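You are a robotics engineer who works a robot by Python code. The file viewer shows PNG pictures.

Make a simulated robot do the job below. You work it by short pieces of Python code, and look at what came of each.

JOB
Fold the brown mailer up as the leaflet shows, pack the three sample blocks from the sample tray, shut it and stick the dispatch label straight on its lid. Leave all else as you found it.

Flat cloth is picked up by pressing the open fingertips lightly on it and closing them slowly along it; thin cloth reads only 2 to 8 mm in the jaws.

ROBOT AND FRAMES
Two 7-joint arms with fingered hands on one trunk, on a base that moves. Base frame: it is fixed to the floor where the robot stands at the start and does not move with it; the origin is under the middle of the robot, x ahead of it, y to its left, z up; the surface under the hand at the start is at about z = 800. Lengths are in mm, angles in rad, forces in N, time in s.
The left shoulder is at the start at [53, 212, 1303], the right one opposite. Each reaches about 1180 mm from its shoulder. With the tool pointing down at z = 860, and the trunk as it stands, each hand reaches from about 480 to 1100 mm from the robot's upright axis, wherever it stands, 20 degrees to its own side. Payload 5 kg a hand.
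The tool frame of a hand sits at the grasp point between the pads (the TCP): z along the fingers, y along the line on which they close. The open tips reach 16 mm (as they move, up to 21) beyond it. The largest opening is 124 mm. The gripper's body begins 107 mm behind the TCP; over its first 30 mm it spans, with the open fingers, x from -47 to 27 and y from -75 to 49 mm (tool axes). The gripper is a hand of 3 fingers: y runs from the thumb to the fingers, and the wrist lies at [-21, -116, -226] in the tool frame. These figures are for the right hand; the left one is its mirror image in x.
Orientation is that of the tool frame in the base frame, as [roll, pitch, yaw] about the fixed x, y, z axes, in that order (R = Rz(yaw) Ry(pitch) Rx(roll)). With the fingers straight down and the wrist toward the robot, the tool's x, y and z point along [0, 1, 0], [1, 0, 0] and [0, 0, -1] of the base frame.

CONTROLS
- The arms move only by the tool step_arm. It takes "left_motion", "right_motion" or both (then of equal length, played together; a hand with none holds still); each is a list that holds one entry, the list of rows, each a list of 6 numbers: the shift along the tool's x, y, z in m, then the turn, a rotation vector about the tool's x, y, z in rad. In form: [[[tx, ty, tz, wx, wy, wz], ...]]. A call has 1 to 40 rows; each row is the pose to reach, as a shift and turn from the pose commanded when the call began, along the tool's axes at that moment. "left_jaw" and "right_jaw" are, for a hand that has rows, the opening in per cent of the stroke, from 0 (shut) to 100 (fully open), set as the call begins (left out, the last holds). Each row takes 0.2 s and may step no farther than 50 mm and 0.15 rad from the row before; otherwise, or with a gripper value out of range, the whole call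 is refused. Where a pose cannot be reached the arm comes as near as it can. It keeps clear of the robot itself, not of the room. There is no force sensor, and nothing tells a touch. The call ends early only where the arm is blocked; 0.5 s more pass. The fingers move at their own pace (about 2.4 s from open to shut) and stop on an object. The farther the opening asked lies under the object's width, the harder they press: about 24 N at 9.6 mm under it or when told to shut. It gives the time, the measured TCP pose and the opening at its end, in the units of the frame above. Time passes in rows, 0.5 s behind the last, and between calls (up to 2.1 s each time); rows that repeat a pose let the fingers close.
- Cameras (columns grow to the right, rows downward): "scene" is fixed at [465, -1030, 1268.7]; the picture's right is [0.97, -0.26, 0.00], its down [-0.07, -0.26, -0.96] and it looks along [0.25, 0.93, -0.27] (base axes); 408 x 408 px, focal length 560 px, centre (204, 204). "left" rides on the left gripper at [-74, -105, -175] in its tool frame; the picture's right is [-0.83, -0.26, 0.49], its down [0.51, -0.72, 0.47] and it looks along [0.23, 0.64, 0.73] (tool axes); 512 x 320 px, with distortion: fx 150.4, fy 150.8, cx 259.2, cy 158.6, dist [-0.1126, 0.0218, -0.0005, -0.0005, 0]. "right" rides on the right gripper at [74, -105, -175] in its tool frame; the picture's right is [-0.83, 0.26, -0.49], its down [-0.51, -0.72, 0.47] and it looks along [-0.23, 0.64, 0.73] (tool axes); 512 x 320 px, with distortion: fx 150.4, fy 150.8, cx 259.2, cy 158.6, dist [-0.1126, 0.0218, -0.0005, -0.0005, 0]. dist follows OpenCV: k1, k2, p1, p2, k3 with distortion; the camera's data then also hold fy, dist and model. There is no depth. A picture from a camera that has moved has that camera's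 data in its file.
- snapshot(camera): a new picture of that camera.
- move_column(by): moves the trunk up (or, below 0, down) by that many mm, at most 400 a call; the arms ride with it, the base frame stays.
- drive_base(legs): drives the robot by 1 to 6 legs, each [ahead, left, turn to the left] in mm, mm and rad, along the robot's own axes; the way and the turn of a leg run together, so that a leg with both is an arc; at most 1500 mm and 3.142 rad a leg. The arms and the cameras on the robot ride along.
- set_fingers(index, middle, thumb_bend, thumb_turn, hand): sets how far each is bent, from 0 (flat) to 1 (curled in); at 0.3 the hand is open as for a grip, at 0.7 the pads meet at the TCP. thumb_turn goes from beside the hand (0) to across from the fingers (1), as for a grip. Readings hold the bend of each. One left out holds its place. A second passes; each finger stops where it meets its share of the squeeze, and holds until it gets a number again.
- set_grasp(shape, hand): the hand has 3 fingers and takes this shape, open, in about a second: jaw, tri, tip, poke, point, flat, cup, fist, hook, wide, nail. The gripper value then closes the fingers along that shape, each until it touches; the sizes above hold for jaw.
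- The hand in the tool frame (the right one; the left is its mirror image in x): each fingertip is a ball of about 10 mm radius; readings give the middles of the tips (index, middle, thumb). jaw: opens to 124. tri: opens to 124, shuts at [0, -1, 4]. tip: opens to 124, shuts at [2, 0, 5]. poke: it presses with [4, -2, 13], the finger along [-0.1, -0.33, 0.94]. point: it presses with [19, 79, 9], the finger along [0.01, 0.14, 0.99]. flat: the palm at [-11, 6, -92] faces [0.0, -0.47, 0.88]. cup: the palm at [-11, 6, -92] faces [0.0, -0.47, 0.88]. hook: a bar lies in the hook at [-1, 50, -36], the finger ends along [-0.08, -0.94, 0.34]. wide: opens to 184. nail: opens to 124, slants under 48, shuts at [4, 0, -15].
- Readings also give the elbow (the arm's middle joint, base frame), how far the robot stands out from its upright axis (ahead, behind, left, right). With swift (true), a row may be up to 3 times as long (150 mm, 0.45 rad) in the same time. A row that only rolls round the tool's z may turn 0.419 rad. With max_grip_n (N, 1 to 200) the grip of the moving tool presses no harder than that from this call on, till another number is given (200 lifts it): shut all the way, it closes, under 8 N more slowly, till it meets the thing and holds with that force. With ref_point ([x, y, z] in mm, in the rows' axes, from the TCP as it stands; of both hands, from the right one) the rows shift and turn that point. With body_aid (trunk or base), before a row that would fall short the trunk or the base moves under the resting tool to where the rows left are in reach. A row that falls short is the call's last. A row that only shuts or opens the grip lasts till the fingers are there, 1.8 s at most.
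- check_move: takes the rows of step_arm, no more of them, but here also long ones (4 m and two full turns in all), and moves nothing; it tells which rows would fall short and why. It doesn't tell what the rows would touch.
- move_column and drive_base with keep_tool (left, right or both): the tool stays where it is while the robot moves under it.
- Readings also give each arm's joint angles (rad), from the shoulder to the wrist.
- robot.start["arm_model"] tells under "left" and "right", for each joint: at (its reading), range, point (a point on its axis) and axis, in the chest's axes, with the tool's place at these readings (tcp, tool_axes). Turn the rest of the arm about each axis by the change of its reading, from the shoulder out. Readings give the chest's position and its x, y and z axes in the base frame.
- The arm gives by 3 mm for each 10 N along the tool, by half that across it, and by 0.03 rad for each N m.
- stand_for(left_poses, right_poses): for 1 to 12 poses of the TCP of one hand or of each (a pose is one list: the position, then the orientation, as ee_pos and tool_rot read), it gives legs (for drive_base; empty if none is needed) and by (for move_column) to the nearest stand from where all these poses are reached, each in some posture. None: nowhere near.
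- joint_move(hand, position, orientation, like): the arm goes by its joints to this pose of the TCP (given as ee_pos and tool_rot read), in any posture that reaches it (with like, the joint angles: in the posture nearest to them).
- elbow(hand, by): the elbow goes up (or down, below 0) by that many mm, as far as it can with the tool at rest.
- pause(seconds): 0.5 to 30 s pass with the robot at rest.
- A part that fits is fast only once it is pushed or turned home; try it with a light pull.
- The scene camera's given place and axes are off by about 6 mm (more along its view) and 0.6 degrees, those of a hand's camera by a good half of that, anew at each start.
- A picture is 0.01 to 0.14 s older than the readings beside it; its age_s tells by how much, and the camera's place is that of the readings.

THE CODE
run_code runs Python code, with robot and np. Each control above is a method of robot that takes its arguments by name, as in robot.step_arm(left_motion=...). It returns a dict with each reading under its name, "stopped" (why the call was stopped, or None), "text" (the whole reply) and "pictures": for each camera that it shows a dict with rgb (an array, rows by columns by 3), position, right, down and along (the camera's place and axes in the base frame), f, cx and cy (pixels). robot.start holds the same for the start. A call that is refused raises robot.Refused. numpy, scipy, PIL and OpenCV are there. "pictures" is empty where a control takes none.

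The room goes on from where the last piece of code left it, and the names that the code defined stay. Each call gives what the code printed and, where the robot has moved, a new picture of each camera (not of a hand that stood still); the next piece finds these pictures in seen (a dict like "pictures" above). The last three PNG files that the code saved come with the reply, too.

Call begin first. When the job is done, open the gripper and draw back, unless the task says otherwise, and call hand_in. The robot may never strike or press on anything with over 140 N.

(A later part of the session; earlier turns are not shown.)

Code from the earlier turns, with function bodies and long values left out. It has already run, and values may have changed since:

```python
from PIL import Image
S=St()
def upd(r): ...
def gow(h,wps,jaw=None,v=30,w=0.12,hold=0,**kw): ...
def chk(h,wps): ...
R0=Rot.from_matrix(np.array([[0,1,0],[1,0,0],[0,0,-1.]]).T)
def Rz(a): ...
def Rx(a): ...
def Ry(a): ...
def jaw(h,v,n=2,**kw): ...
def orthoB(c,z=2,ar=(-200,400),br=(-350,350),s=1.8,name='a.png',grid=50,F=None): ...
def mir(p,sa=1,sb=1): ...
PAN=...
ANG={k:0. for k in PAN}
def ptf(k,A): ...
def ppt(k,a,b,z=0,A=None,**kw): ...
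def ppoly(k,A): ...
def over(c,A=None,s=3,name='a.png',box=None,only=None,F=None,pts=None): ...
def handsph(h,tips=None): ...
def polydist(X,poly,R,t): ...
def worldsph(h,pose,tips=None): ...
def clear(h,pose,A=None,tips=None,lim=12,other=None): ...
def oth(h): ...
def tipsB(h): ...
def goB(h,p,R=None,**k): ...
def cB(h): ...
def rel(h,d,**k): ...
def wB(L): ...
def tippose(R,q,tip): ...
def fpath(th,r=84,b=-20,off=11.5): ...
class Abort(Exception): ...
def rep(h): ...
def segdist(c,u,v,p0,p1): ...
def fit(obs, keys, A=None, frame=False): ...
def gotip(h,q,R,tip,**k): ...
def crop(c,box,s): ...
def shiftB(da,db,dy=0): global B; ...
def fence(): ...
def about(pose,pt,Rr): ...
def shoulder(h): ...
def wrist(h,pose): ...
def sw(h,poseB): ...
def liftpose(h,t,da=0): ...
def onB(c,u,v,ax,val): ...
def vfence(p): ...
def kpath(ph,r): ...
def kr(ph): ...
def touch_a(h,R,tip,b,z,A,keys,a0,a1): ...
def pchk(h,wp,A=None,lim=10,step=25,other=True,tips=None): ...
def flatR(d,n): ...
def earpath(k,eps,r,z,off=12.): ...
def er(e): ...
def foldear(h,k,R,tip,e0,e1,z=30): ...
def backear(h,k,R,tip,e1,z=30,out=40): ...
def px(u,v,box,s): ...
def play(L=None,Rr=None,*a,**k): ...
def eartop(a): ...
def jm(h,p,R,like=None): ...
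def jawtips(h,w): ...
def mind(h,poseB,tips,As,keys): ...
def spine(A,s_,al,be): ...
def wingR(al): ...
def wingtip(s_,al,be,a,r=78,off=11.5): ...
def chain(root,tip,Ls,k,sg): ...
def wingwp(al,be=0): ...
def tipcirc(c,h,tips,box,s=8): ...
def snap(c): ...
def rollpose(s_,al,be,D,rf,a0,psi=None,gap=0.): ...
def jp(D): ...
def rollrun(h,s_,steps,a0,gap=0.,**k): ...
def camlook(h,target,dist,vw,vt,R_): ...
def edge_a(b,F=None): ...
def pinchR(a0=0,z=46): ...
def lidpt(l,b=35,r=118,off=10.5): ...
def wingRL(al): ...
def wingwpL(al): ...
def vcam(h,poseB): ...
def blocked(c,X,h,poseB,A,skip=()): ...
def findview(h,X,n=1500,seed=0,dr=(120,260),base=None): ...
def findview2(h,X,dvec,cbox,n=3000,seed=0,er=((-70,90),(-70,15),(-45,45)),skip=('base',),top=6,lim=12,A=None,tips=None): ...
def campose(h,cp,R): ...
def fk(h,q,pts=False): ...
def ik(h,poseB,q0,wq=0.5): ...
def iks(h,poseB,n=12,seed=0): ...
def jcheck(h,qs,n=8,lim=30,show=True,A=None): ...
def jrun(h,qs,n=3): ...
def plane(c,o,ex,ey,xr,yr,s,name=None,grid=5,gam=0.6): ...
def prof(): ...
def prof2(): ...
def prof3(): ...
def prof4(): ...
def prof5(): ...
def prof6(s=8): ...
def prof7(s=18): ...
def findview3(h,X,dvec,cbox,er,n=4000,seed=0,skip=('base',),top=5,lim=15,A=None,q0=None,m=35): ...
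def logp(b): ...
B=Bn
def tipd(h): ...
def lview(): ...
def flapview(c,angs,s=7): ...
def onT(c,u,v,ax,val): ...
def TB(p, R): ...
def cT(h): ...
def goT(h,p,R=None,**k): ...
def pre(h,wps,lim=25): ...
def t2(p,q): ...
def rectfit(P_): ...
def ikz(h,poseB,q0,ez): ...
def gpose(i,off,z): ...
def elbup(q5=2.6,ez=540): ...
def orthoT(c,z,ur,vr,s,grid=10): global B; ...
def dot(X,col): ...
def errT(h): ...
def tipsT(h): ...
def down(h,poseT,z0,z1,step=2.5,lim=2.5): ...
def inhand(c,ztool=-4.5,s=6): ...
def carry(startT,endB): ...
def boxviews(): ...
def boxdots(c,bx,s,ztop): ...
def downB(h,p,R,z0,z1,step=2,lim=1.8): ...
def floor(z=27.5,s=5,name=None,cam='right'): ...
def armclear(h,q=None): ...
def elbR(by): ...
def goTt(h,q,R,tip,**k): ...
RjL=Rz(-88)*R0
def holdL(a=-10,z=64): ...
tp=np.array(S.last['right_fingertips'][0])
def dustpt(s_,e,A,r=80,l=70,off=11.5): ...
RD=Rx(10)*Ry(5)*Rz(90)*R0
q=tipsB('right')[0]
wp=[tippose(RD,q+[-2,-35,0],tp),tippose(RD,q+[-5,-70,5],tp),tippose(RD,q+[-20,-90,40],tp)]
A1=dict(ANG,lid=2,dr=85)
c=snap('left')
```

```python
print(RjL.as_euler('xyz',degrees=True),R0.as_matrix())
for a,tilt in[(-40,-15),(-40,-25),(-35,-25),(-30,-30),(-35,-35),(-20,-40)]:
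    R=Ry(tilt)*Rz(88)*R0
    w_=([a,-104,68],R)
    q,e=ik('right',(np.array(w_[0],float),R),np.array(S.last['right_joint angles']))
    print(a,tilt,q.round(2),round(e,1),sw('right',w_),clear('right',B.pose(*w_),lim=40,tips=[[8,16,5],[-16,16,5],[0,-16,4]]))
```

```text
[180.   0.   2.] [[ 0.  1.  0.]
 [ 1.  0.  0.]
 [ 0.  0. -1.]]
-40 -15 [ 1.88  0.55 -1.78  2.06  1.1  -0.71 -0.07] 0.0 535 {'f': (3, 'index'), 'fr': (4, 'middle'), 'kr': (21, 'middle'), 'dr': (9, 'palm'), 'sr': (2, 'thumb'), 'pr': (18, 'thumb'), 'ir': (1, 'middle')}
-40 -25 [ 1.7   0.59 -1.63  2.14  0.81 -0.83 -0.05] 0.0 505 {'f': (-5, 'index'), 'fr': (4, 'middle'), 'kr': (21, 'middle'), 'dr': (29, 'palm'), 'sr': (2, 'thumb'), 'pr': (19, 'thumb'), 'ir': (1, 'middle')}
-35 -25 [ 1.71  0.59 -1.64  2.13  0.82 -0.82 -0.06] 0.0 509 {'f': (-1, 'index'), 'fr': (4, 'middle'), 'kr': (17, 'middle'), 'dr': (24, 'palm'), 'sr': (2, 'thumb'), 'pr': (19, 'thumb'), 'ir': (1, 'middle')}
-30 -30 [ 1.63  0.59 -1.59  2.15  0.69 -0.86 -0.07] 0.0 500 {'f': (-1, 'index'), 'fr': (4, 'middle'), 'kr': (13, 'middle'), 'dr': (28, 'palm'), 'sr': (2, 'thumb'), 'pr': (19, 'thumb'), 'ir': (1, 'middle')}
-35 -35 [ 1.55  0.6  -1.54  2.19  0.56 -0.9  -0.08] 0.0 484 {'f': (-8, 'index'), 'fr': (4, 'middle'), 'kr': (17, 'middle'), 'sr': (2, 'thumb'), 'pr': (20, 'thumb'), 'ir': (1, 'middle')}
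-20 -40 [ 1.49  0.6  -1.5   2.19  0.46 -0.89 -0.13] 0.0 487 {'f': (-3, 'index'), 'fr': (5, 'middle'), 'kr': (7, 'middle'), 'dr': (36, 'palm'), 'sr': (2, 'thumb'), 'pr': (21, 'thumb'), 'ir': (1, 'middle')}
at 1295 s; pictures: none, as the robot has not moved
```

```python
upd(robot.set_grasp(shape='jaw',hand='right'));jaw('right',jp(55),8)
RF=Rz(15)*R0
wp=[([-60,-229,215],Rz(70)*R0),([-110,-130,200],Rz(35)*R0),([-80,-15,170],R0),([-69,-15,140],R0),([-69,-15,68],R0)]
pre('right',wp,lim=20)
print(chk('right',wB(wp)))
```

```text
[ 2.78  0.52 -2.52  2.18  2.27 -0.22 -0.44] 0.0 489 {'leaflet': 326, 'box': 279, 'table': 392}
   [ 2.38  0.51 -1.99  2.38  0.92 -0.97  1.41] 0.0 410 {'leaflet': 405, 'box': 262, 'table': 384}
   [ 2.29  0.09 -1.91  2.13  1.02 -1.42  2.06] 0.0 508 {'leaflet': 374, 'box': 201, 'table': 356}
   [ 2.25  0.08 -1.95  2.1   0.97 -1.4   2.06] 0.0 520 {'leaflet': 358, 'box': 180, 'table': 324}
   [ 2.16  0.04 -2.05  2.06  0.84 -1.38  2.11] 0.0 537 {'leaflet': 322, 'box': 131, 'table': 254}
  near ([-69.0, -15.0, 116.0], {'f': (15, 'thumb')})
  near ([-69.0, -15.0, 92.0], {'f': (14, 'thumb')})
  near ([-69.0, -15.0, 68.0], {'f': (16, 'thumb')})
every row is in reach
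right fingertips at the last pose, as now bent (base frame): [[626.0, 203.0, 863.0], [635.0, 180.0, 863.0], [578.0, 176.0, 864.0]]
at 1300 s; pictures: scene, right
```

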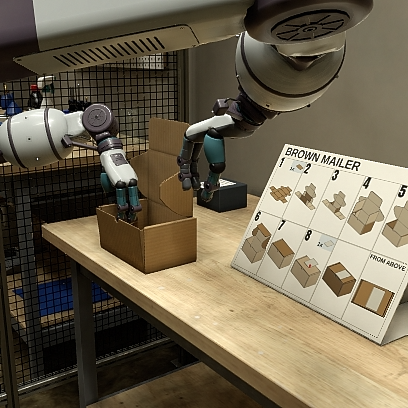

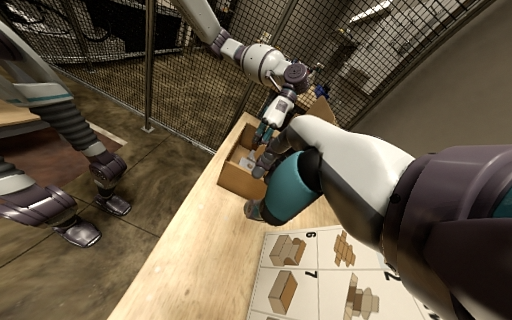

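```python
wp=[([-85,-215,200],Rz(85)*R0),([-100,-110,180],Rz(65)*R0),([-85,-30,170],Rz(30)*R0),([-72,-15,160],R0),([-69,-15,135],R0)]
bad=pre('right',wp,lim=15)
if not bad:
    gow('right',wB(wp),v=25,w=.1)
    c=snap('right');over(c,name='b.png',s=2,only=['lid','dl','dr','t','f','k','sl','sr'])
    c=snap('left');over(c,name='c.png',s=2,only=['lid','dl','dr','t','f','k','sl','sr'])
```

```text
[ 2.64  0.59 -2.37  2.16  2.3  -0.39 -0.7 ] 0.0 497 {'leaflet': 314, 'box': 261, 'table': 377}
   [ 2.32  0.53 -1.99  2.24  1.2  -0.64  0.66] 0.0 466 {'leaflet': 352, 'box': 214, 'table': 357}
   [ 2.2   0.28 -1.86  2.2   0.89 -1.15  1.51] 0.0 481 {'leaflet': 352, 'box': 207, 'table': 352}
   [ 2.16  0.12 -1.84  2.12  0.95 -1.52  1.98] 0.0 515 {'leaflet': 331, 'box': 185, 'table': 344}
   [ 2.14  0.11 -1.87  2.1   0.9  -1.5   1.99] 0.0 521 {'leaflet': 321, 'box': 171, 'table': 319}
r: B=[-68.7 -17.1 134.4] err=[ 0.3 -2.1 -0.6] rerr=0.002 w=34.5 elbB=[ -97. -441.  515.] q=[2.2, 0.1, -1.91, 2.11, 0.93, -1.46, 2.03]
at 1306 s; pictures: scene, right, left, b.png, c.png
```

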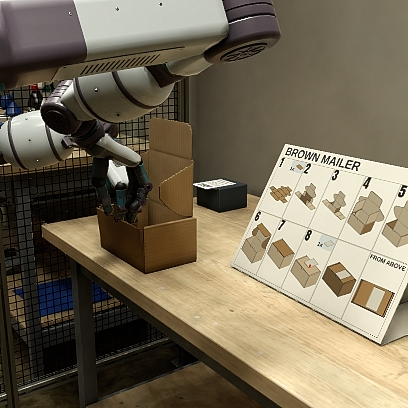

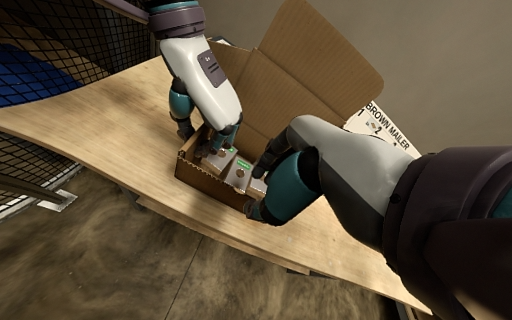

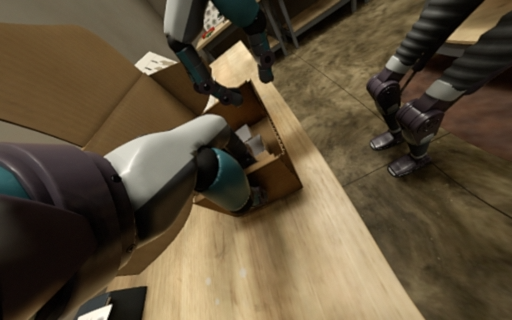

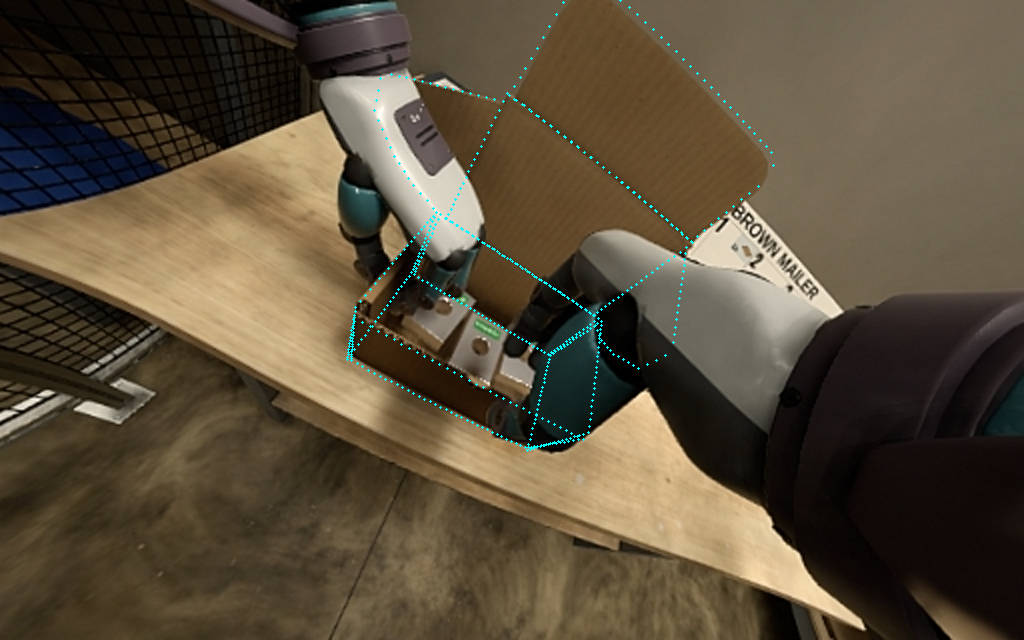

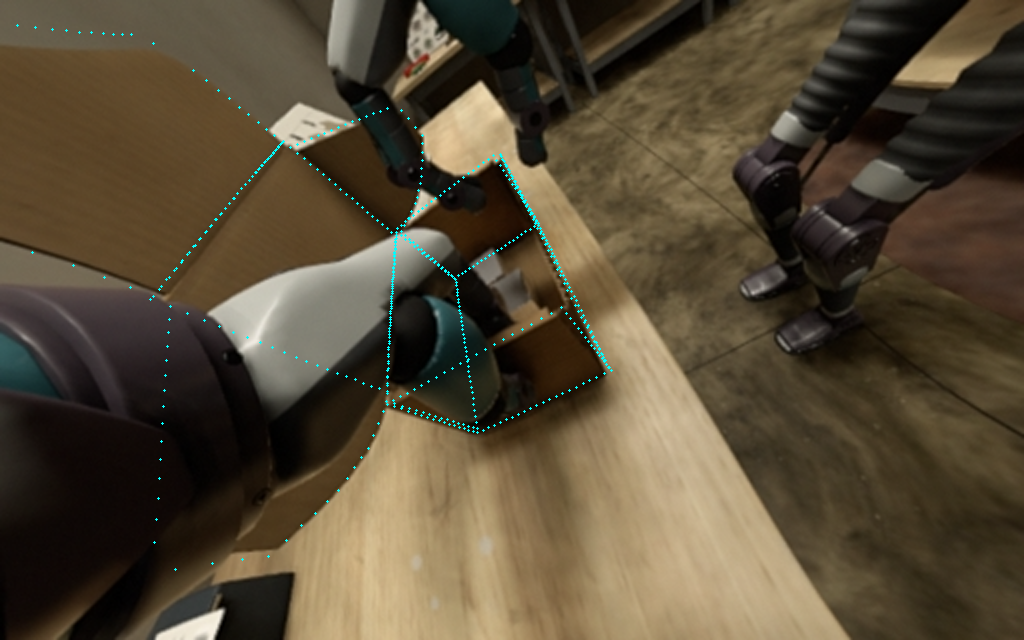

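```python
goB('right',[-69,-15,70],R0,v=14)
goB('right',[-69,-15,70],R0,jaw=0,hold=8,max_grip_n=20);jaw('right',0,3)
print(tipsB('right').round(1).tolist())
goB('right',[-69,-15,65],R0,v=2)
goB('left',[-10,104,64],RjL,v=2)
jaw('left',jp(55),7)
goB('left',[-10,106,135],RjL,v=15)
print(rep('right'))
c=snap('right');over(c,name='b.png',s=2,only=['lid','dl','dr','t','f','k','sl','sr'])
```

```text
r: B=[-71.2 -16.4  69.4] err=[-2.2 -1.4 -0.6] rerr=0.002 w=34.5 elbB=[ -90. -430.  474.] q=[2.1, 0.07, -2.0, 2.07, 0.82, -1.43, 2.07]
r: B=[-69.1 -15.8  69. ] err=[-0.1 -0.8 -1. ] rerr=0.005 w=0.6 elbB=[ -90. -430.  474.] q=[2.1, 0.07, -2.0, 2.07, 0.81, -1.43, 2.07]
[[-60.1, -7.4, 64.2], [-60.1, -31.7, 64.3], [-78.1, -15.1, 65.6]]
r: B=[-69.  -15.8  68.5] err=[-0.  -0.8  3.5] rerr=0.007 w=1.1 elbB=[ -88. -432.  473.] q=[2.1, 0.07, -2.0, 2.06, 0.81, -1.43, 2.07]
l: B=[ -9.  104.4  61.4] err=[ 1.   0.4 -2.6] rerr=0.004 w=4.7 elbB=[-374.  433.  212.] q=[0.72, 1.01, -0.28, 1.94, 1.6, -1.4, -0.94]
l: B=[-10.4 105.6 134.3] err=[-0.4 -0.4 -0.7] rerr=0.005 w=34.6 elbB=[-359.  438.  234.] q=[0.81, 1.05, -0.24, 1.98, 1.67, -1.48, -0.86]
r: B=[-70.6 -14.8  69. ] err=[-1.6  0.2  4. ] rerr=0.008 w=1.1 elbB=[ -91. -431.  474.] q=[2.1, 0.07, -2.0, 2.06, 0.81, -1.43, 2.07]
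at 1317 s; pictures: scene, right, left, b.png
```

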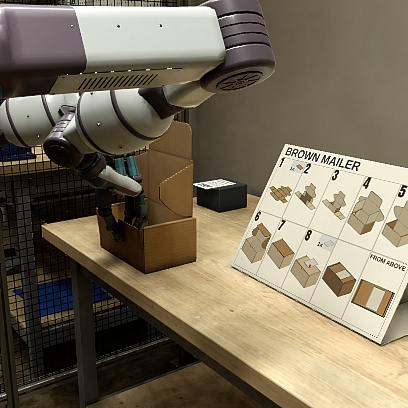

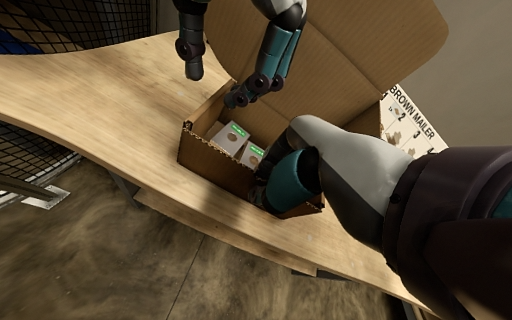

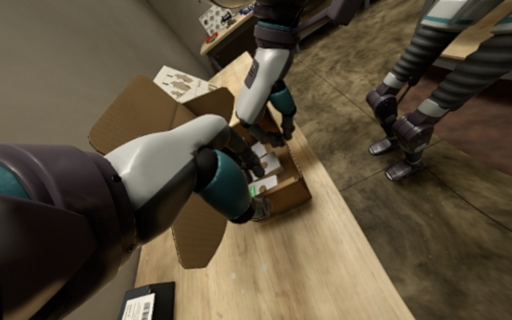

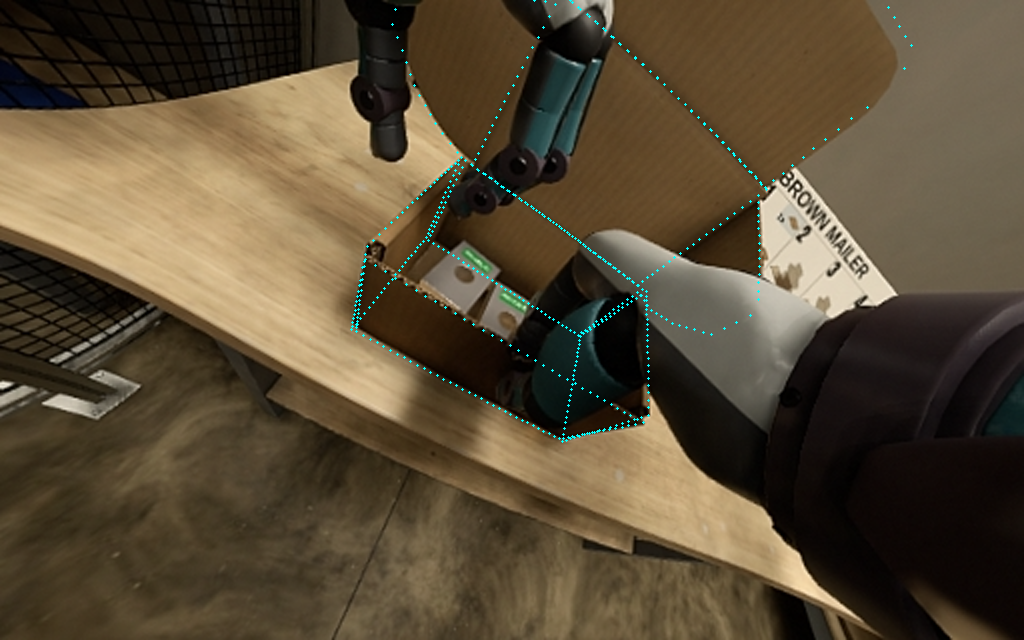

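```python
RDl=Rx(-10)*Ry(5)*Rz(-90)*R0
goB('left',[-40,190,175],RDl,v=25)
upd(robot.set_grasp(shape='point',hand='left'));upd(robot.pause(seconds=2))
print(S.last['left_fingertips'],fence())
tpl=np.array(S.last['left_fingertips'][0],float)
q=np.array(S.last['left_joint angles'])
def dp(e,**k): return dustpt('l',e,ANG,**k)
pts=[np.array([-10,235,175.]),np.array([60,235,175.]),np.array([105,225,175.])]+[dp(e) for e in(-14,0,20,40,60,80,92)]
for p_ in pts:
    w_=tippose(RDl,p_,tpl);q,e=ik('left',w_,q);J=fk('left',q,True)[2]
    print(p_.round(),w_[0].round(),q.round(2),round(e,1),sw('left',w_),vfence(J[3]),vfence(J[6]))
```

```text
l: B=[-39.5 190.7 174.6] err=[ 0.5  0.7 -0.4] rerr=0.010 w=34.6 elbB=[-409.  473.  271.] q=[0.6, 1.16, 0.01, 1.87, 2.0, -1.54, -1.06]
[[-18.6, 77.8, -0.4], [14.4, -8.5, -69.5], [-22.4, 37.9, -32.8]] 205
[-10. 235. 175.] [  8. 311. 160.] [ 0.73  1.16 -0.04  1.53  1.99 -1.72 -1.3 ] 0.0 714 210 250
[ 60. 235. 175.] [ 78. 311. 160.] [ 1.02  1.03 -0.2   1.32  1.86 -1.83 -1.32] 0.0 771 248 249
[105. 225. 175.] [123. 301. 160.] [ 1.17  0.95 -0.28  1.19  1.78 -1.86 -1.35] 0.0 803 276 259
[101. 171. 172.] [119. 247. 157.] [ 1.13  0.93 -0.27  1.31  1.79 -1.8  -1.25] 0.0 773 282 313
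[ 82. 176. 172.] [100. 252. 157.] [ 1.07  0.96 -0.24  1.37  1.82 -1.79 -1.24] 0.0 759 270 308
[ 54. 175. 173.] [ 72. 251. 157.] [ 0.98  1.   -0.19  1.46  1.86 -1.76 -1.21] 0.0 735 255 309
[ 28. 165. 173.] [ 46. 241. 157.] [ 0.89  1.03 -0.14  1.55  1.89 -1.72 -1.18] 0.0 707 244 320
[  7. 146. 173.] [ 25. 222. 157.] [ 0.82  1.05 -0.11  1.64  1.91 -1.68 -1.14] 0.0 680 237 339
[ -7. 121. 173.] [ 12. 197. 158.] [ 0.78  1.05 -0.1   1.72  1.91 -1.64 -1.09] 0.0 656 237 364
[-10. 105. 173.] [  8. 181. 158.] [ 0.78  1.04 -0.11  1.75  1.9  -1.63 -1.06] 0.0 646 239 381
at 1322 s; pictures: scene, left
```

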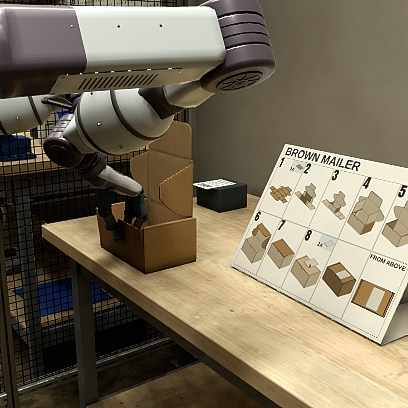

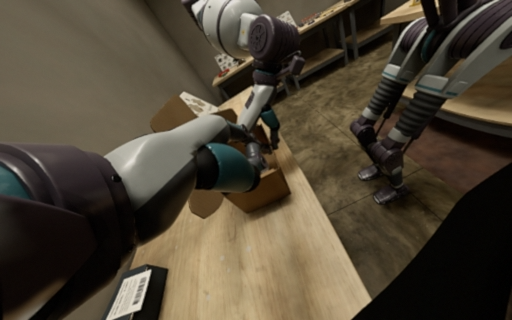

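```python
wp=[tippose(RDl,p_,tpl) for p_ in pts[:4]]
bad=pchk('left',wp,lim=12)
gow('left',wB(wp),v=22)
tpl=np.array(S.last['left_fingertips'][0],float);print(tpl,tipsB('left')[0].round(1),fence())
c=snap('right');over(c,name='b.png',s=3,box=(130,0,400,200),only=['lid','dl','dr','t','f','k','sl','sr'],pts=[tipsB('left')[0]])
c=snap('left');over(c,name='c.png',s=2,only=['lid','dl','dr','t','f','k','sl','sr'],pts=[tipsB('left')[0]])
```

```text
l: B=[118.9 247.2 157.3] err=[-0.3  0.1  0.6] rerr=0.004 w=0.2 elbB=[-273.  405.  259.] q=[1.15, 0.96, -0.34, 1.31, 1.84, -1.76, -1.26]
[-18.6  77.8  -0.4] [100.6 170.9 172.7] 273
at 1325 s; pictures: scene, left, b.png, c.png
```

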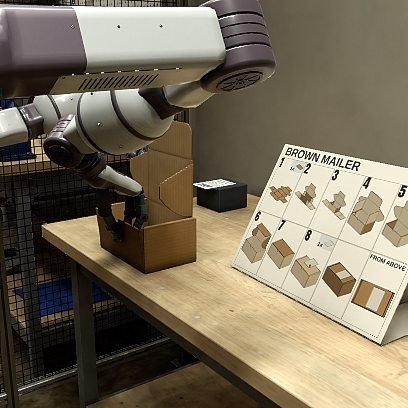

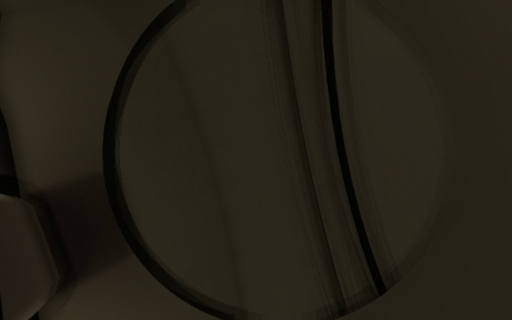

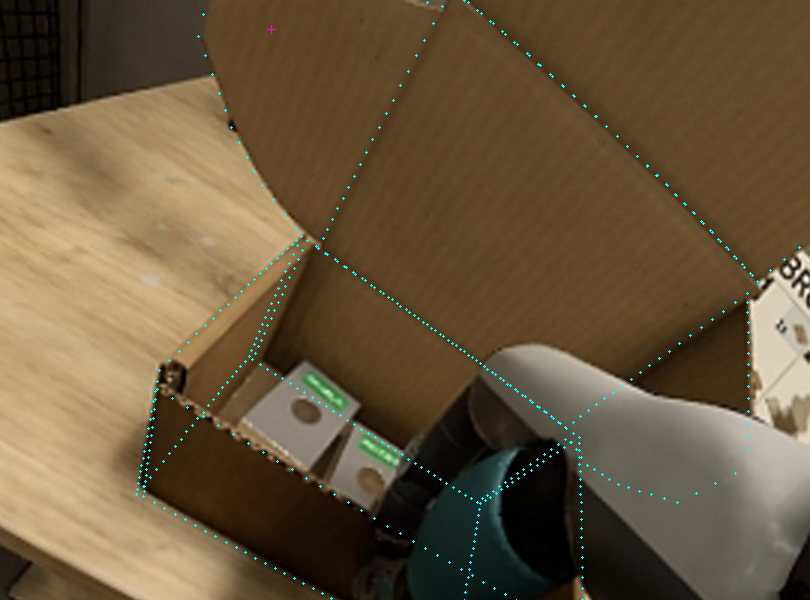

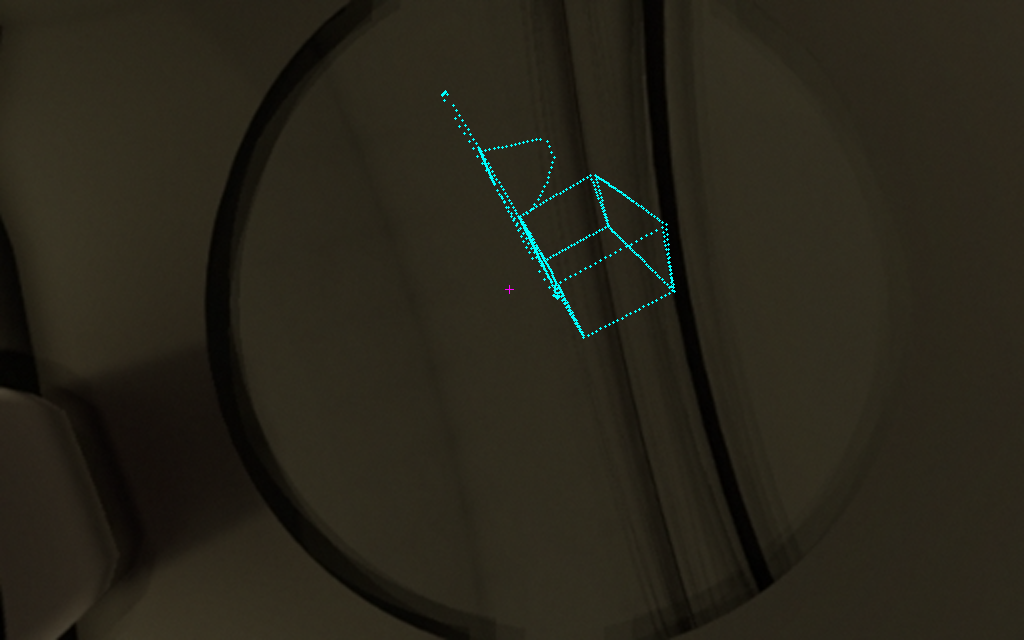

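```python
wp=[tippose(RDl,dp(e),tpl) for e in (0,10,20,30,40,50,58,65)]
gow('left',wB(wp),v=8)
print(S.last['left_fingertips'][0],tipsB('left')[0].round(1),fence());print(rep('right'))
c=snap('right');over(c,A={**ANG,'dl':55,'lid':9},name='b.png',s=3,box=(130,0,470,220),only=['lid','dl','dr','t','f','k','sl','sr'],pts=[tipsB('left')[0]])
c=snap('scene');over(c,A={**ANG,'dl':55,'lid':9},name='a.png',s=5,box=(80,110,240,280),only=['lid','dl','dr','t','f','k'],pts=[tipsB('left')[0]])
```

```text
l: B=[ 21.2 217.5 158.5] err=[0.2 1.  1. ] rerr=0.005 w=0.2 elbB=[-364.  459.  270.] q=[0.83, 1.13, -0.2, 1.66, 1.98, -1.59, -1.16]
[-18.6, 77.8, -0.4] [  3.1 141.2 173.9] 220
r: B=[-70.6 -15.1  68.8] err=[-1.6 -0.1  3.8] rerr=0.008 w=1.0 elbB=[ -91. -431.  474.] q=[2.1, 0.07, -2.0, 2.06, 0.81, -1.43, 2.07]
at 1329 s; pictures: scene, left, b.png, a.png
```

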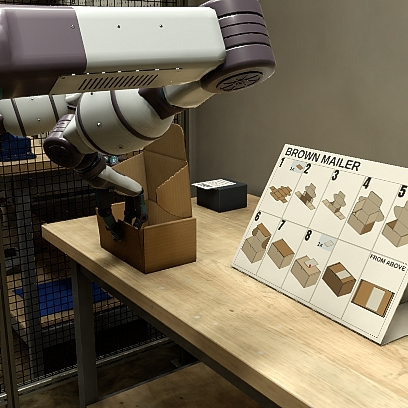

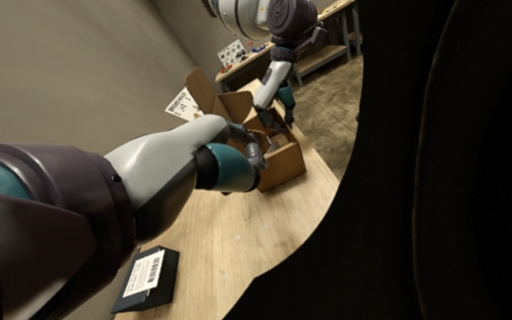

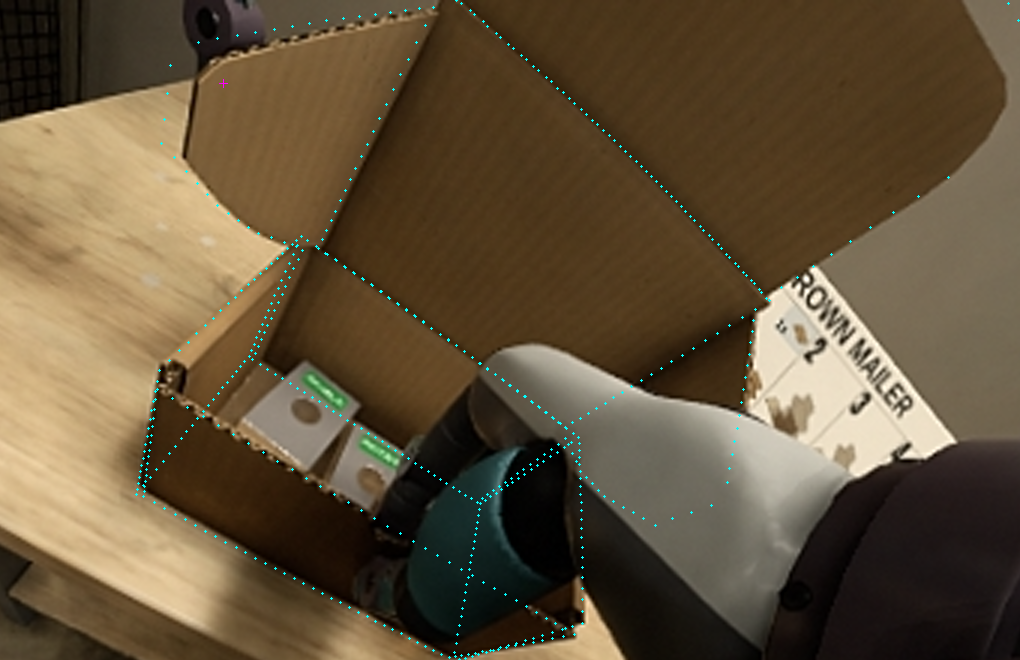

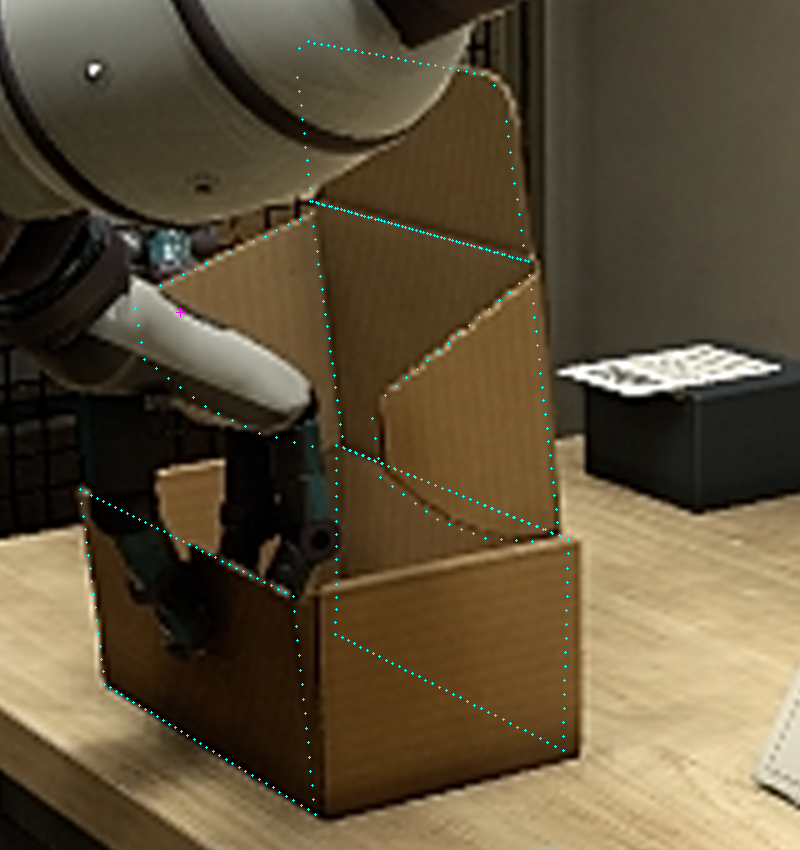

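```python
A2={**ANG,'lid':9}
seq=[(68,72,74),(76,70,77),(84,68,80),(92,68,80),(99,68,80),(106,68,80)]
wp=[tippose(RDl,dustpt('l',e,A2,r=r,l=l,off=13),tpl) for e,r,l in seq]
print([ (w_[0]+RDl.apply(tpl)).round().tolist() for w_ in wp])
print(clear('left',B.pose(*wp[-1]),{**A2,'dl':106},lim=30,other=oth('left')))
gow('left',wB(wp),v=6)
print(S.last['left_fingertips'][0],tipsB('left')[0].round(1),fence());print(rep('right'))
c=snap('right');over(c,A={**A2,'dl':106},name='b.png',s=3,box=(130,0,470,220),only=['lid','dl','dr','t','f','k','sl','sr'],pts=[tipsB('left')[0]])
c=snap('scene');over(c,A={**A2,'dl':106},name='a.png',s=5,box=(80,110,240,280),only=['lid','dl','dr','t','f','k'],pts=[tipsB('left')[0]])
```

```text
[[-1.0, 135.0, 168.0], [-4.0, 126.0, 171.0], [-6.0, 116.0, 174.0], [-8.0, 107.0, 174.0], [-9.0, 98.0, 173.0], [-9.0, 90.0, 173.0]]
{'dl': (-5, 'index')}
l: B=[  9.4 167.1 159.3] err=[-0.4  1.1  1.4] rerr=0.004 w=0.2 elbB=[-361.  453.  262.] q=[0.84, 1.11, -0.23, 1.76, 1.96, -1.52, -1.07]
[-18.9, 80.2, 0.7] [ -9.2  88.3 174.2] 226
r: B=[-70.6 -14.8  68.6] err=[-1.6  0.2  3.6] rerr=0.009 w=1.7 elbB=[ -93. -429.  474.] q=[2.1, 0.07, -2.0, 2.06, 0.81, -1.43, 2.07]
at 1332 s; pictures: scene, left, b.png, a.png
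```

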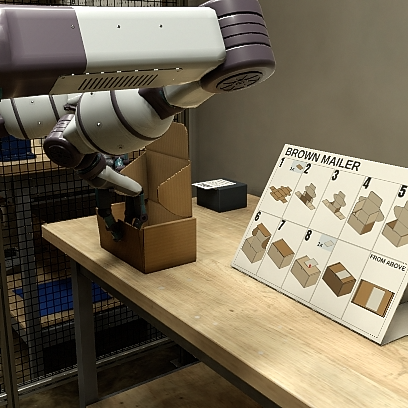

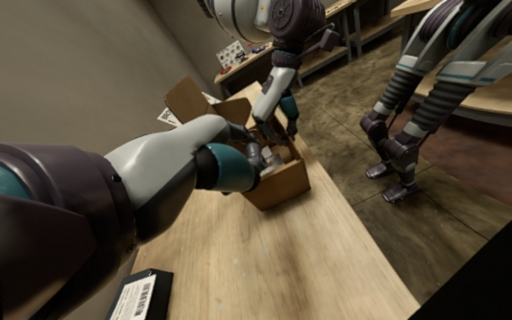

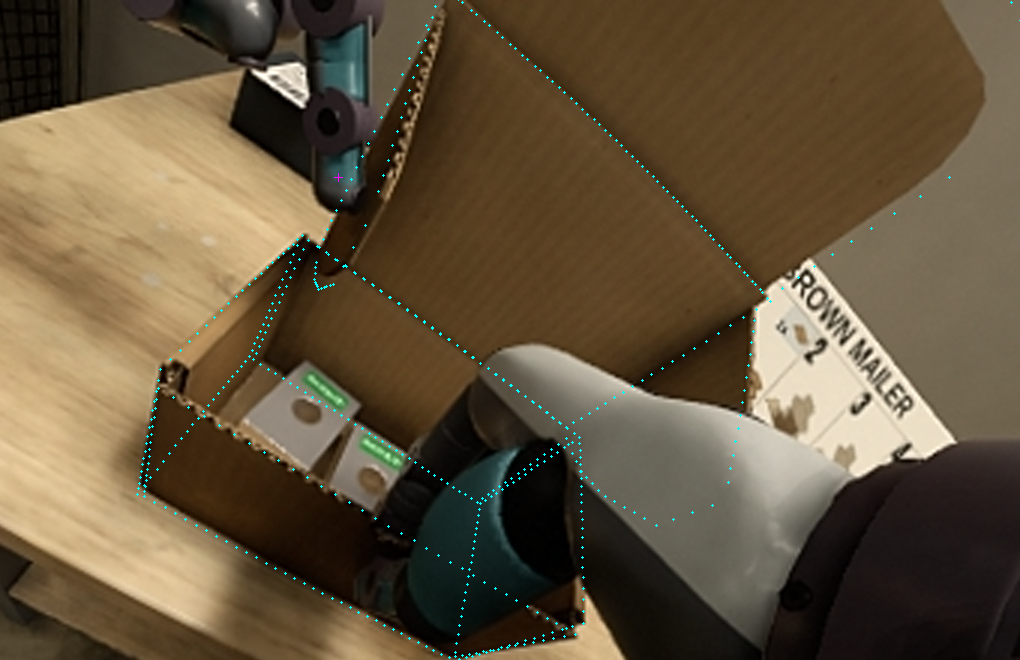

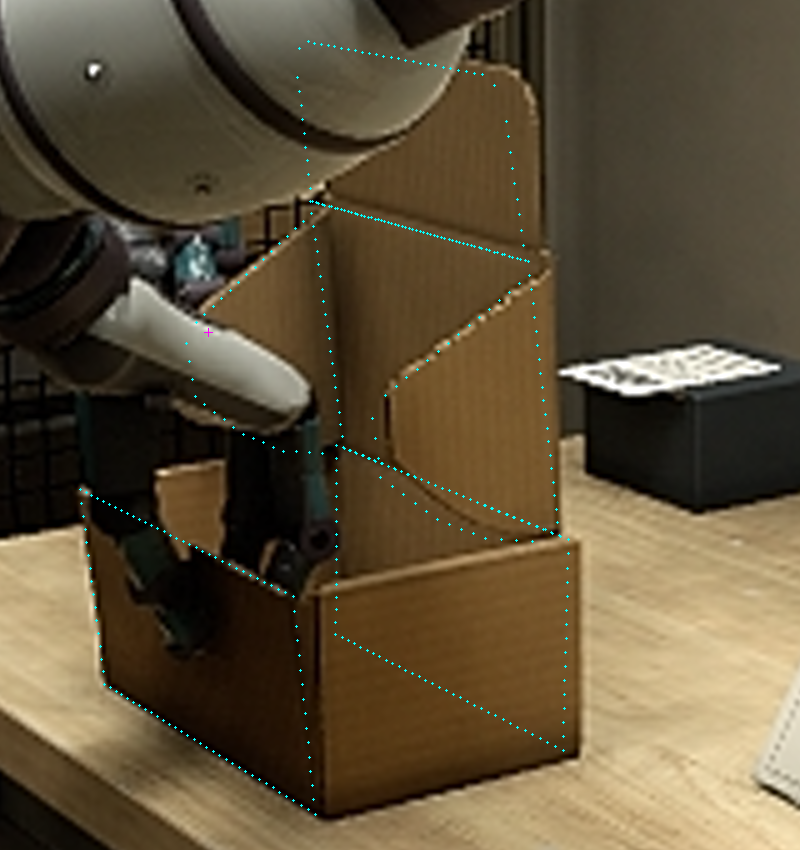

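```python
A2={**ANG,'lid':5};tpl=np.array(S.last['left_fingertips'][0],float)
seq=[(111,69,76),(117,68,76),(123,68,76)]
wp=[tippose(RDl,dustpt('l',e,A2,r=r,l=l,off=12.5),tpl) for e,r,l in seq]
gow('left',wB(wp),v=4)
print(S.last['left_fingertips'][0],tipsB('left')[0].round(1),fence());print(rep('right'))
c=snap('right');over(c,A={**A2,'dl':123},name='b.png',s=3,box=(130,0,470,220),only=['lid','dl','dr','t','f','k','sl','sr'],pts=[tipsB('left')[0]])
c=snap('scene');over(c,A={**A2,'dl':123},name='a.png',s=5,box=(80,110,240,280),only=['lid','dl','dr','t','f','k'],pts=[tipsB('left')[0]])
wp=[tippose(RDl,dustpt('l',e,A2,r=68,l=76,off=12.5),tpl) for e in (110,95,80)]+[tippose(RDl,[-10,160,180],tpl)]
gow('left',wB(wp),v=8)
c=snap('right');over(c,A={**ANG,'dl':86},name='c.png',s=3,box=(130,0,470,220),only=['lid','dl','dr','t','f','k','sl','sr'],pts=[tipsB('left')[0]])
```

```text
l: B=[ 21.2 148.7 160.9] err=[0.5 0.4 0.8] rerr=0.002 w=0.2 elbB=[-344.  443.  252.] q=[0.89, 1.07, -0.27, 1.76, 1.92, -1.54, -1.04]
[-17.6, 77.8, -0.5] [  3.8  72.4 176.4] 236
r: B=[-70.7 -14.9  68.6] err=[-1.7  0.1  3.6] rerr=0.009 w=1.7 elbB=[ -93. -429.  474.] q=[2.1, 0.07, -2.0, 2.06, 0.81, -1.43, 2.07]
l: B=[  8.7 239.5 164.5] err=[-0.2  0.7 -0.6] rerr=0.007 w=119.0 elbB=[-380.  468.  286.] q=[0.78, 1.18, -0.17, 1.66, 2.02, -1.58, -1.19]
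at 1337 s; pictures: scene, left, b.png, a.png, c.png
```

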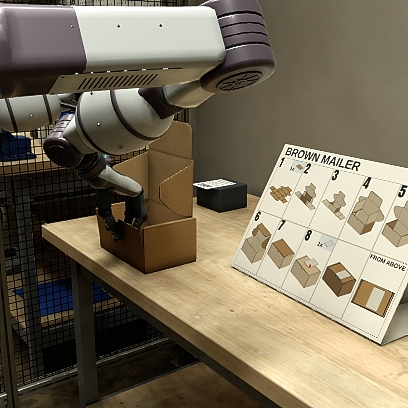

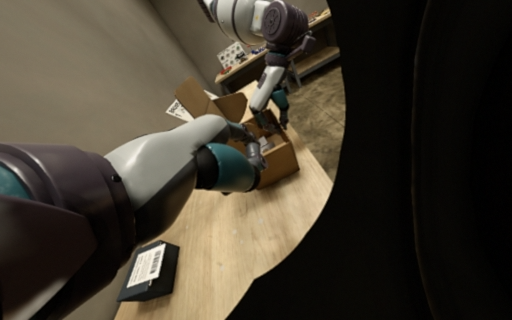

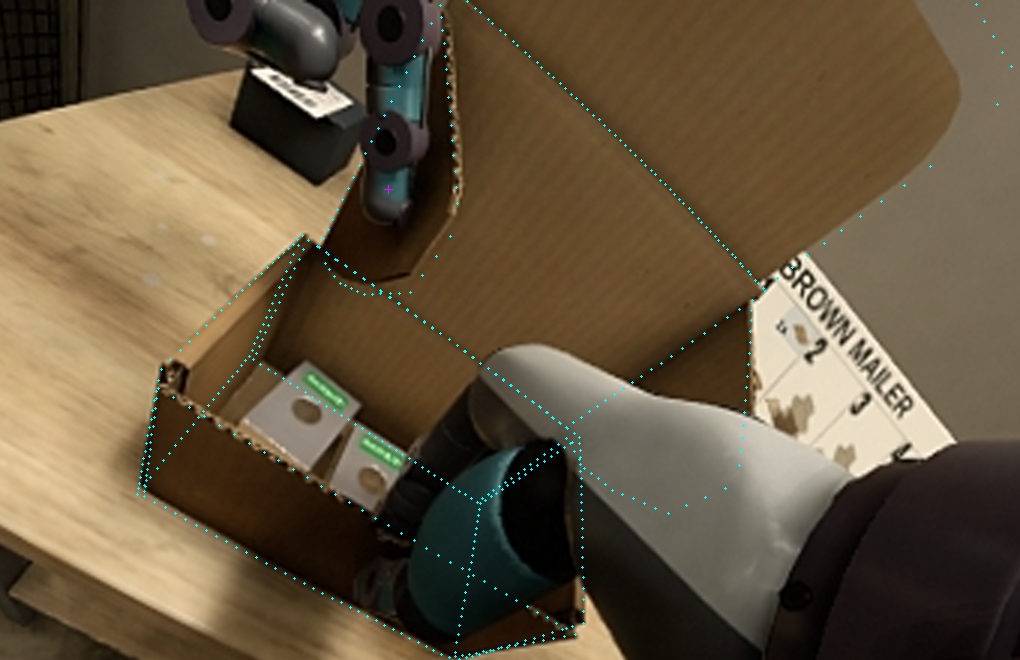

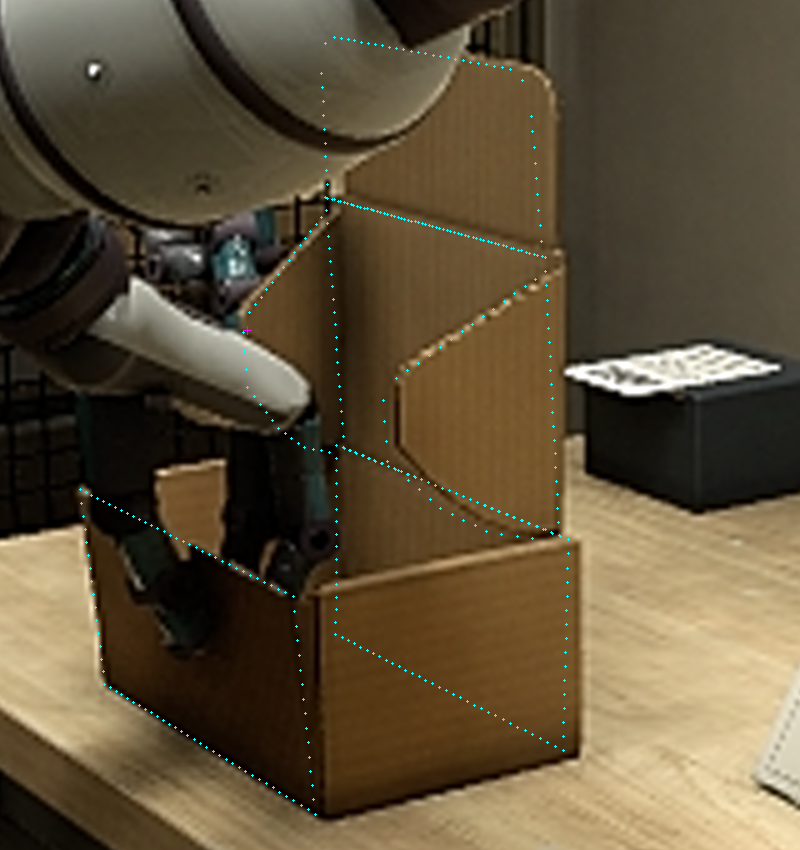

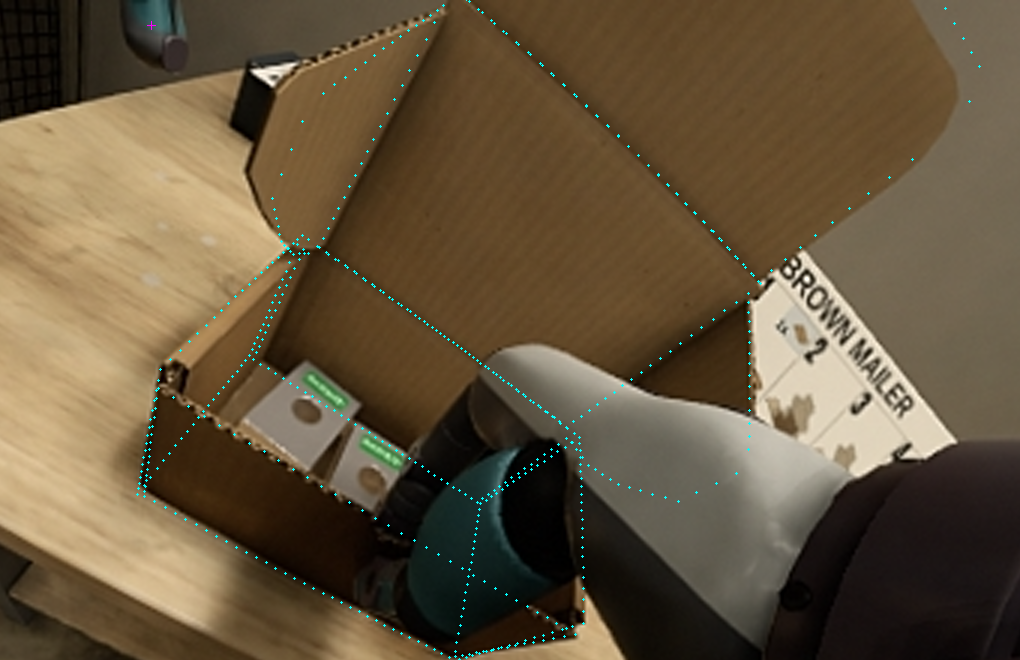

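```python
obs=[(c,130+248/3,172/3,'dl',(225,190)),(c,130+277/3,85/3,'dl',(252,190)),(c,130+445/3,12/3,'dl',(291,96)),(c,130+762/3,286/3,'lid',(297.5,-96))]
A3,_=fit(obs,['lid','dl'],{**ANG,'dl':80})
A2={**ANG,'lid':-2}
seq=[(70,74,62),(85,74,60),(100,74,60),(110,74,60),(118,74,60),(124,74,60),(129,74,60)]
wp=[tippose(RDl,dustpt('l',e,A2,r=r,l=l,off=12.5),tpl) for e,r,l in seq]
print(clear('left',B.pose(*wp[-1]),{**A2,'dl':129},lim=30,other=oth('left')))
gow('left',wB(wp),v=7)
print(S.last['left_fingertips'][0],tipsB('left')[0].round(1),fence());print(rep('right'))
c=snap('right');over(c,A={**A2,'dl':129},name='b.png',s=3,box=(130,0,470,220),only=['lid','dl','dr','t','f','k','sl','sr'],pts=[tipsB('left')[0]])
wp=[tippose(RDl,dustpt('l',e,A2,r=74,l=60,off=12.5),tpl) for e in (115,100,85,75)]+[tippose(RDl,[-10,160,175],tpl)]
gow('left',wB(wp),v=8)
c=snap('right');over(c,A={**ANG,'dl':88,'lid':0},name='c.png',s=3,box=(130,0,470,220),only=['lid','dl','dr','t','f','k','sl','sr'],pts=[tipsB('left')[0]])
```

```text
{'lid': 0.0, 'dl': 78.5} res [-0.  -0.8 -0.3  1.1  0.  -2.1 -1.1 -1.6]
{'lid': (21, 'middle'), 'dl': (-3, 'index'), 't': (22, 'middle')}
l: B=[ 27.8 138.6 152.1] err=[0.4 0.6 0.1] rerr=0.002 w=0.0 elbB=[-336.  433.  244.] q=[0.9, 1.04, -0.28, 1.74, 1.9, -1.54, -1.03]
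[-19.1, 77.9, -0.3] [  9.   62.2 167.6] 246
r: B=[-70.6 -15.3  68.6] err=[-1.6 -0.3  3.6] rerr=0.008 w=1.6 elbB=[ -93. -429.  474.] q=[2.1, 0.07, -2.0, 2.06, 0.81, -1.43, 2.07]
l: B=[  8.4 238.1 159.1] err=[-0.5 -0.7 -1. ] rerr=0.004 w=118.9 elbB=[-379.  470.  286.] q=[0.77, 1.18, -0.16, 1.66, 2.02, -1.58, -1.2]
at 1345 s; pictures: scene, left, b.png, c.png
```

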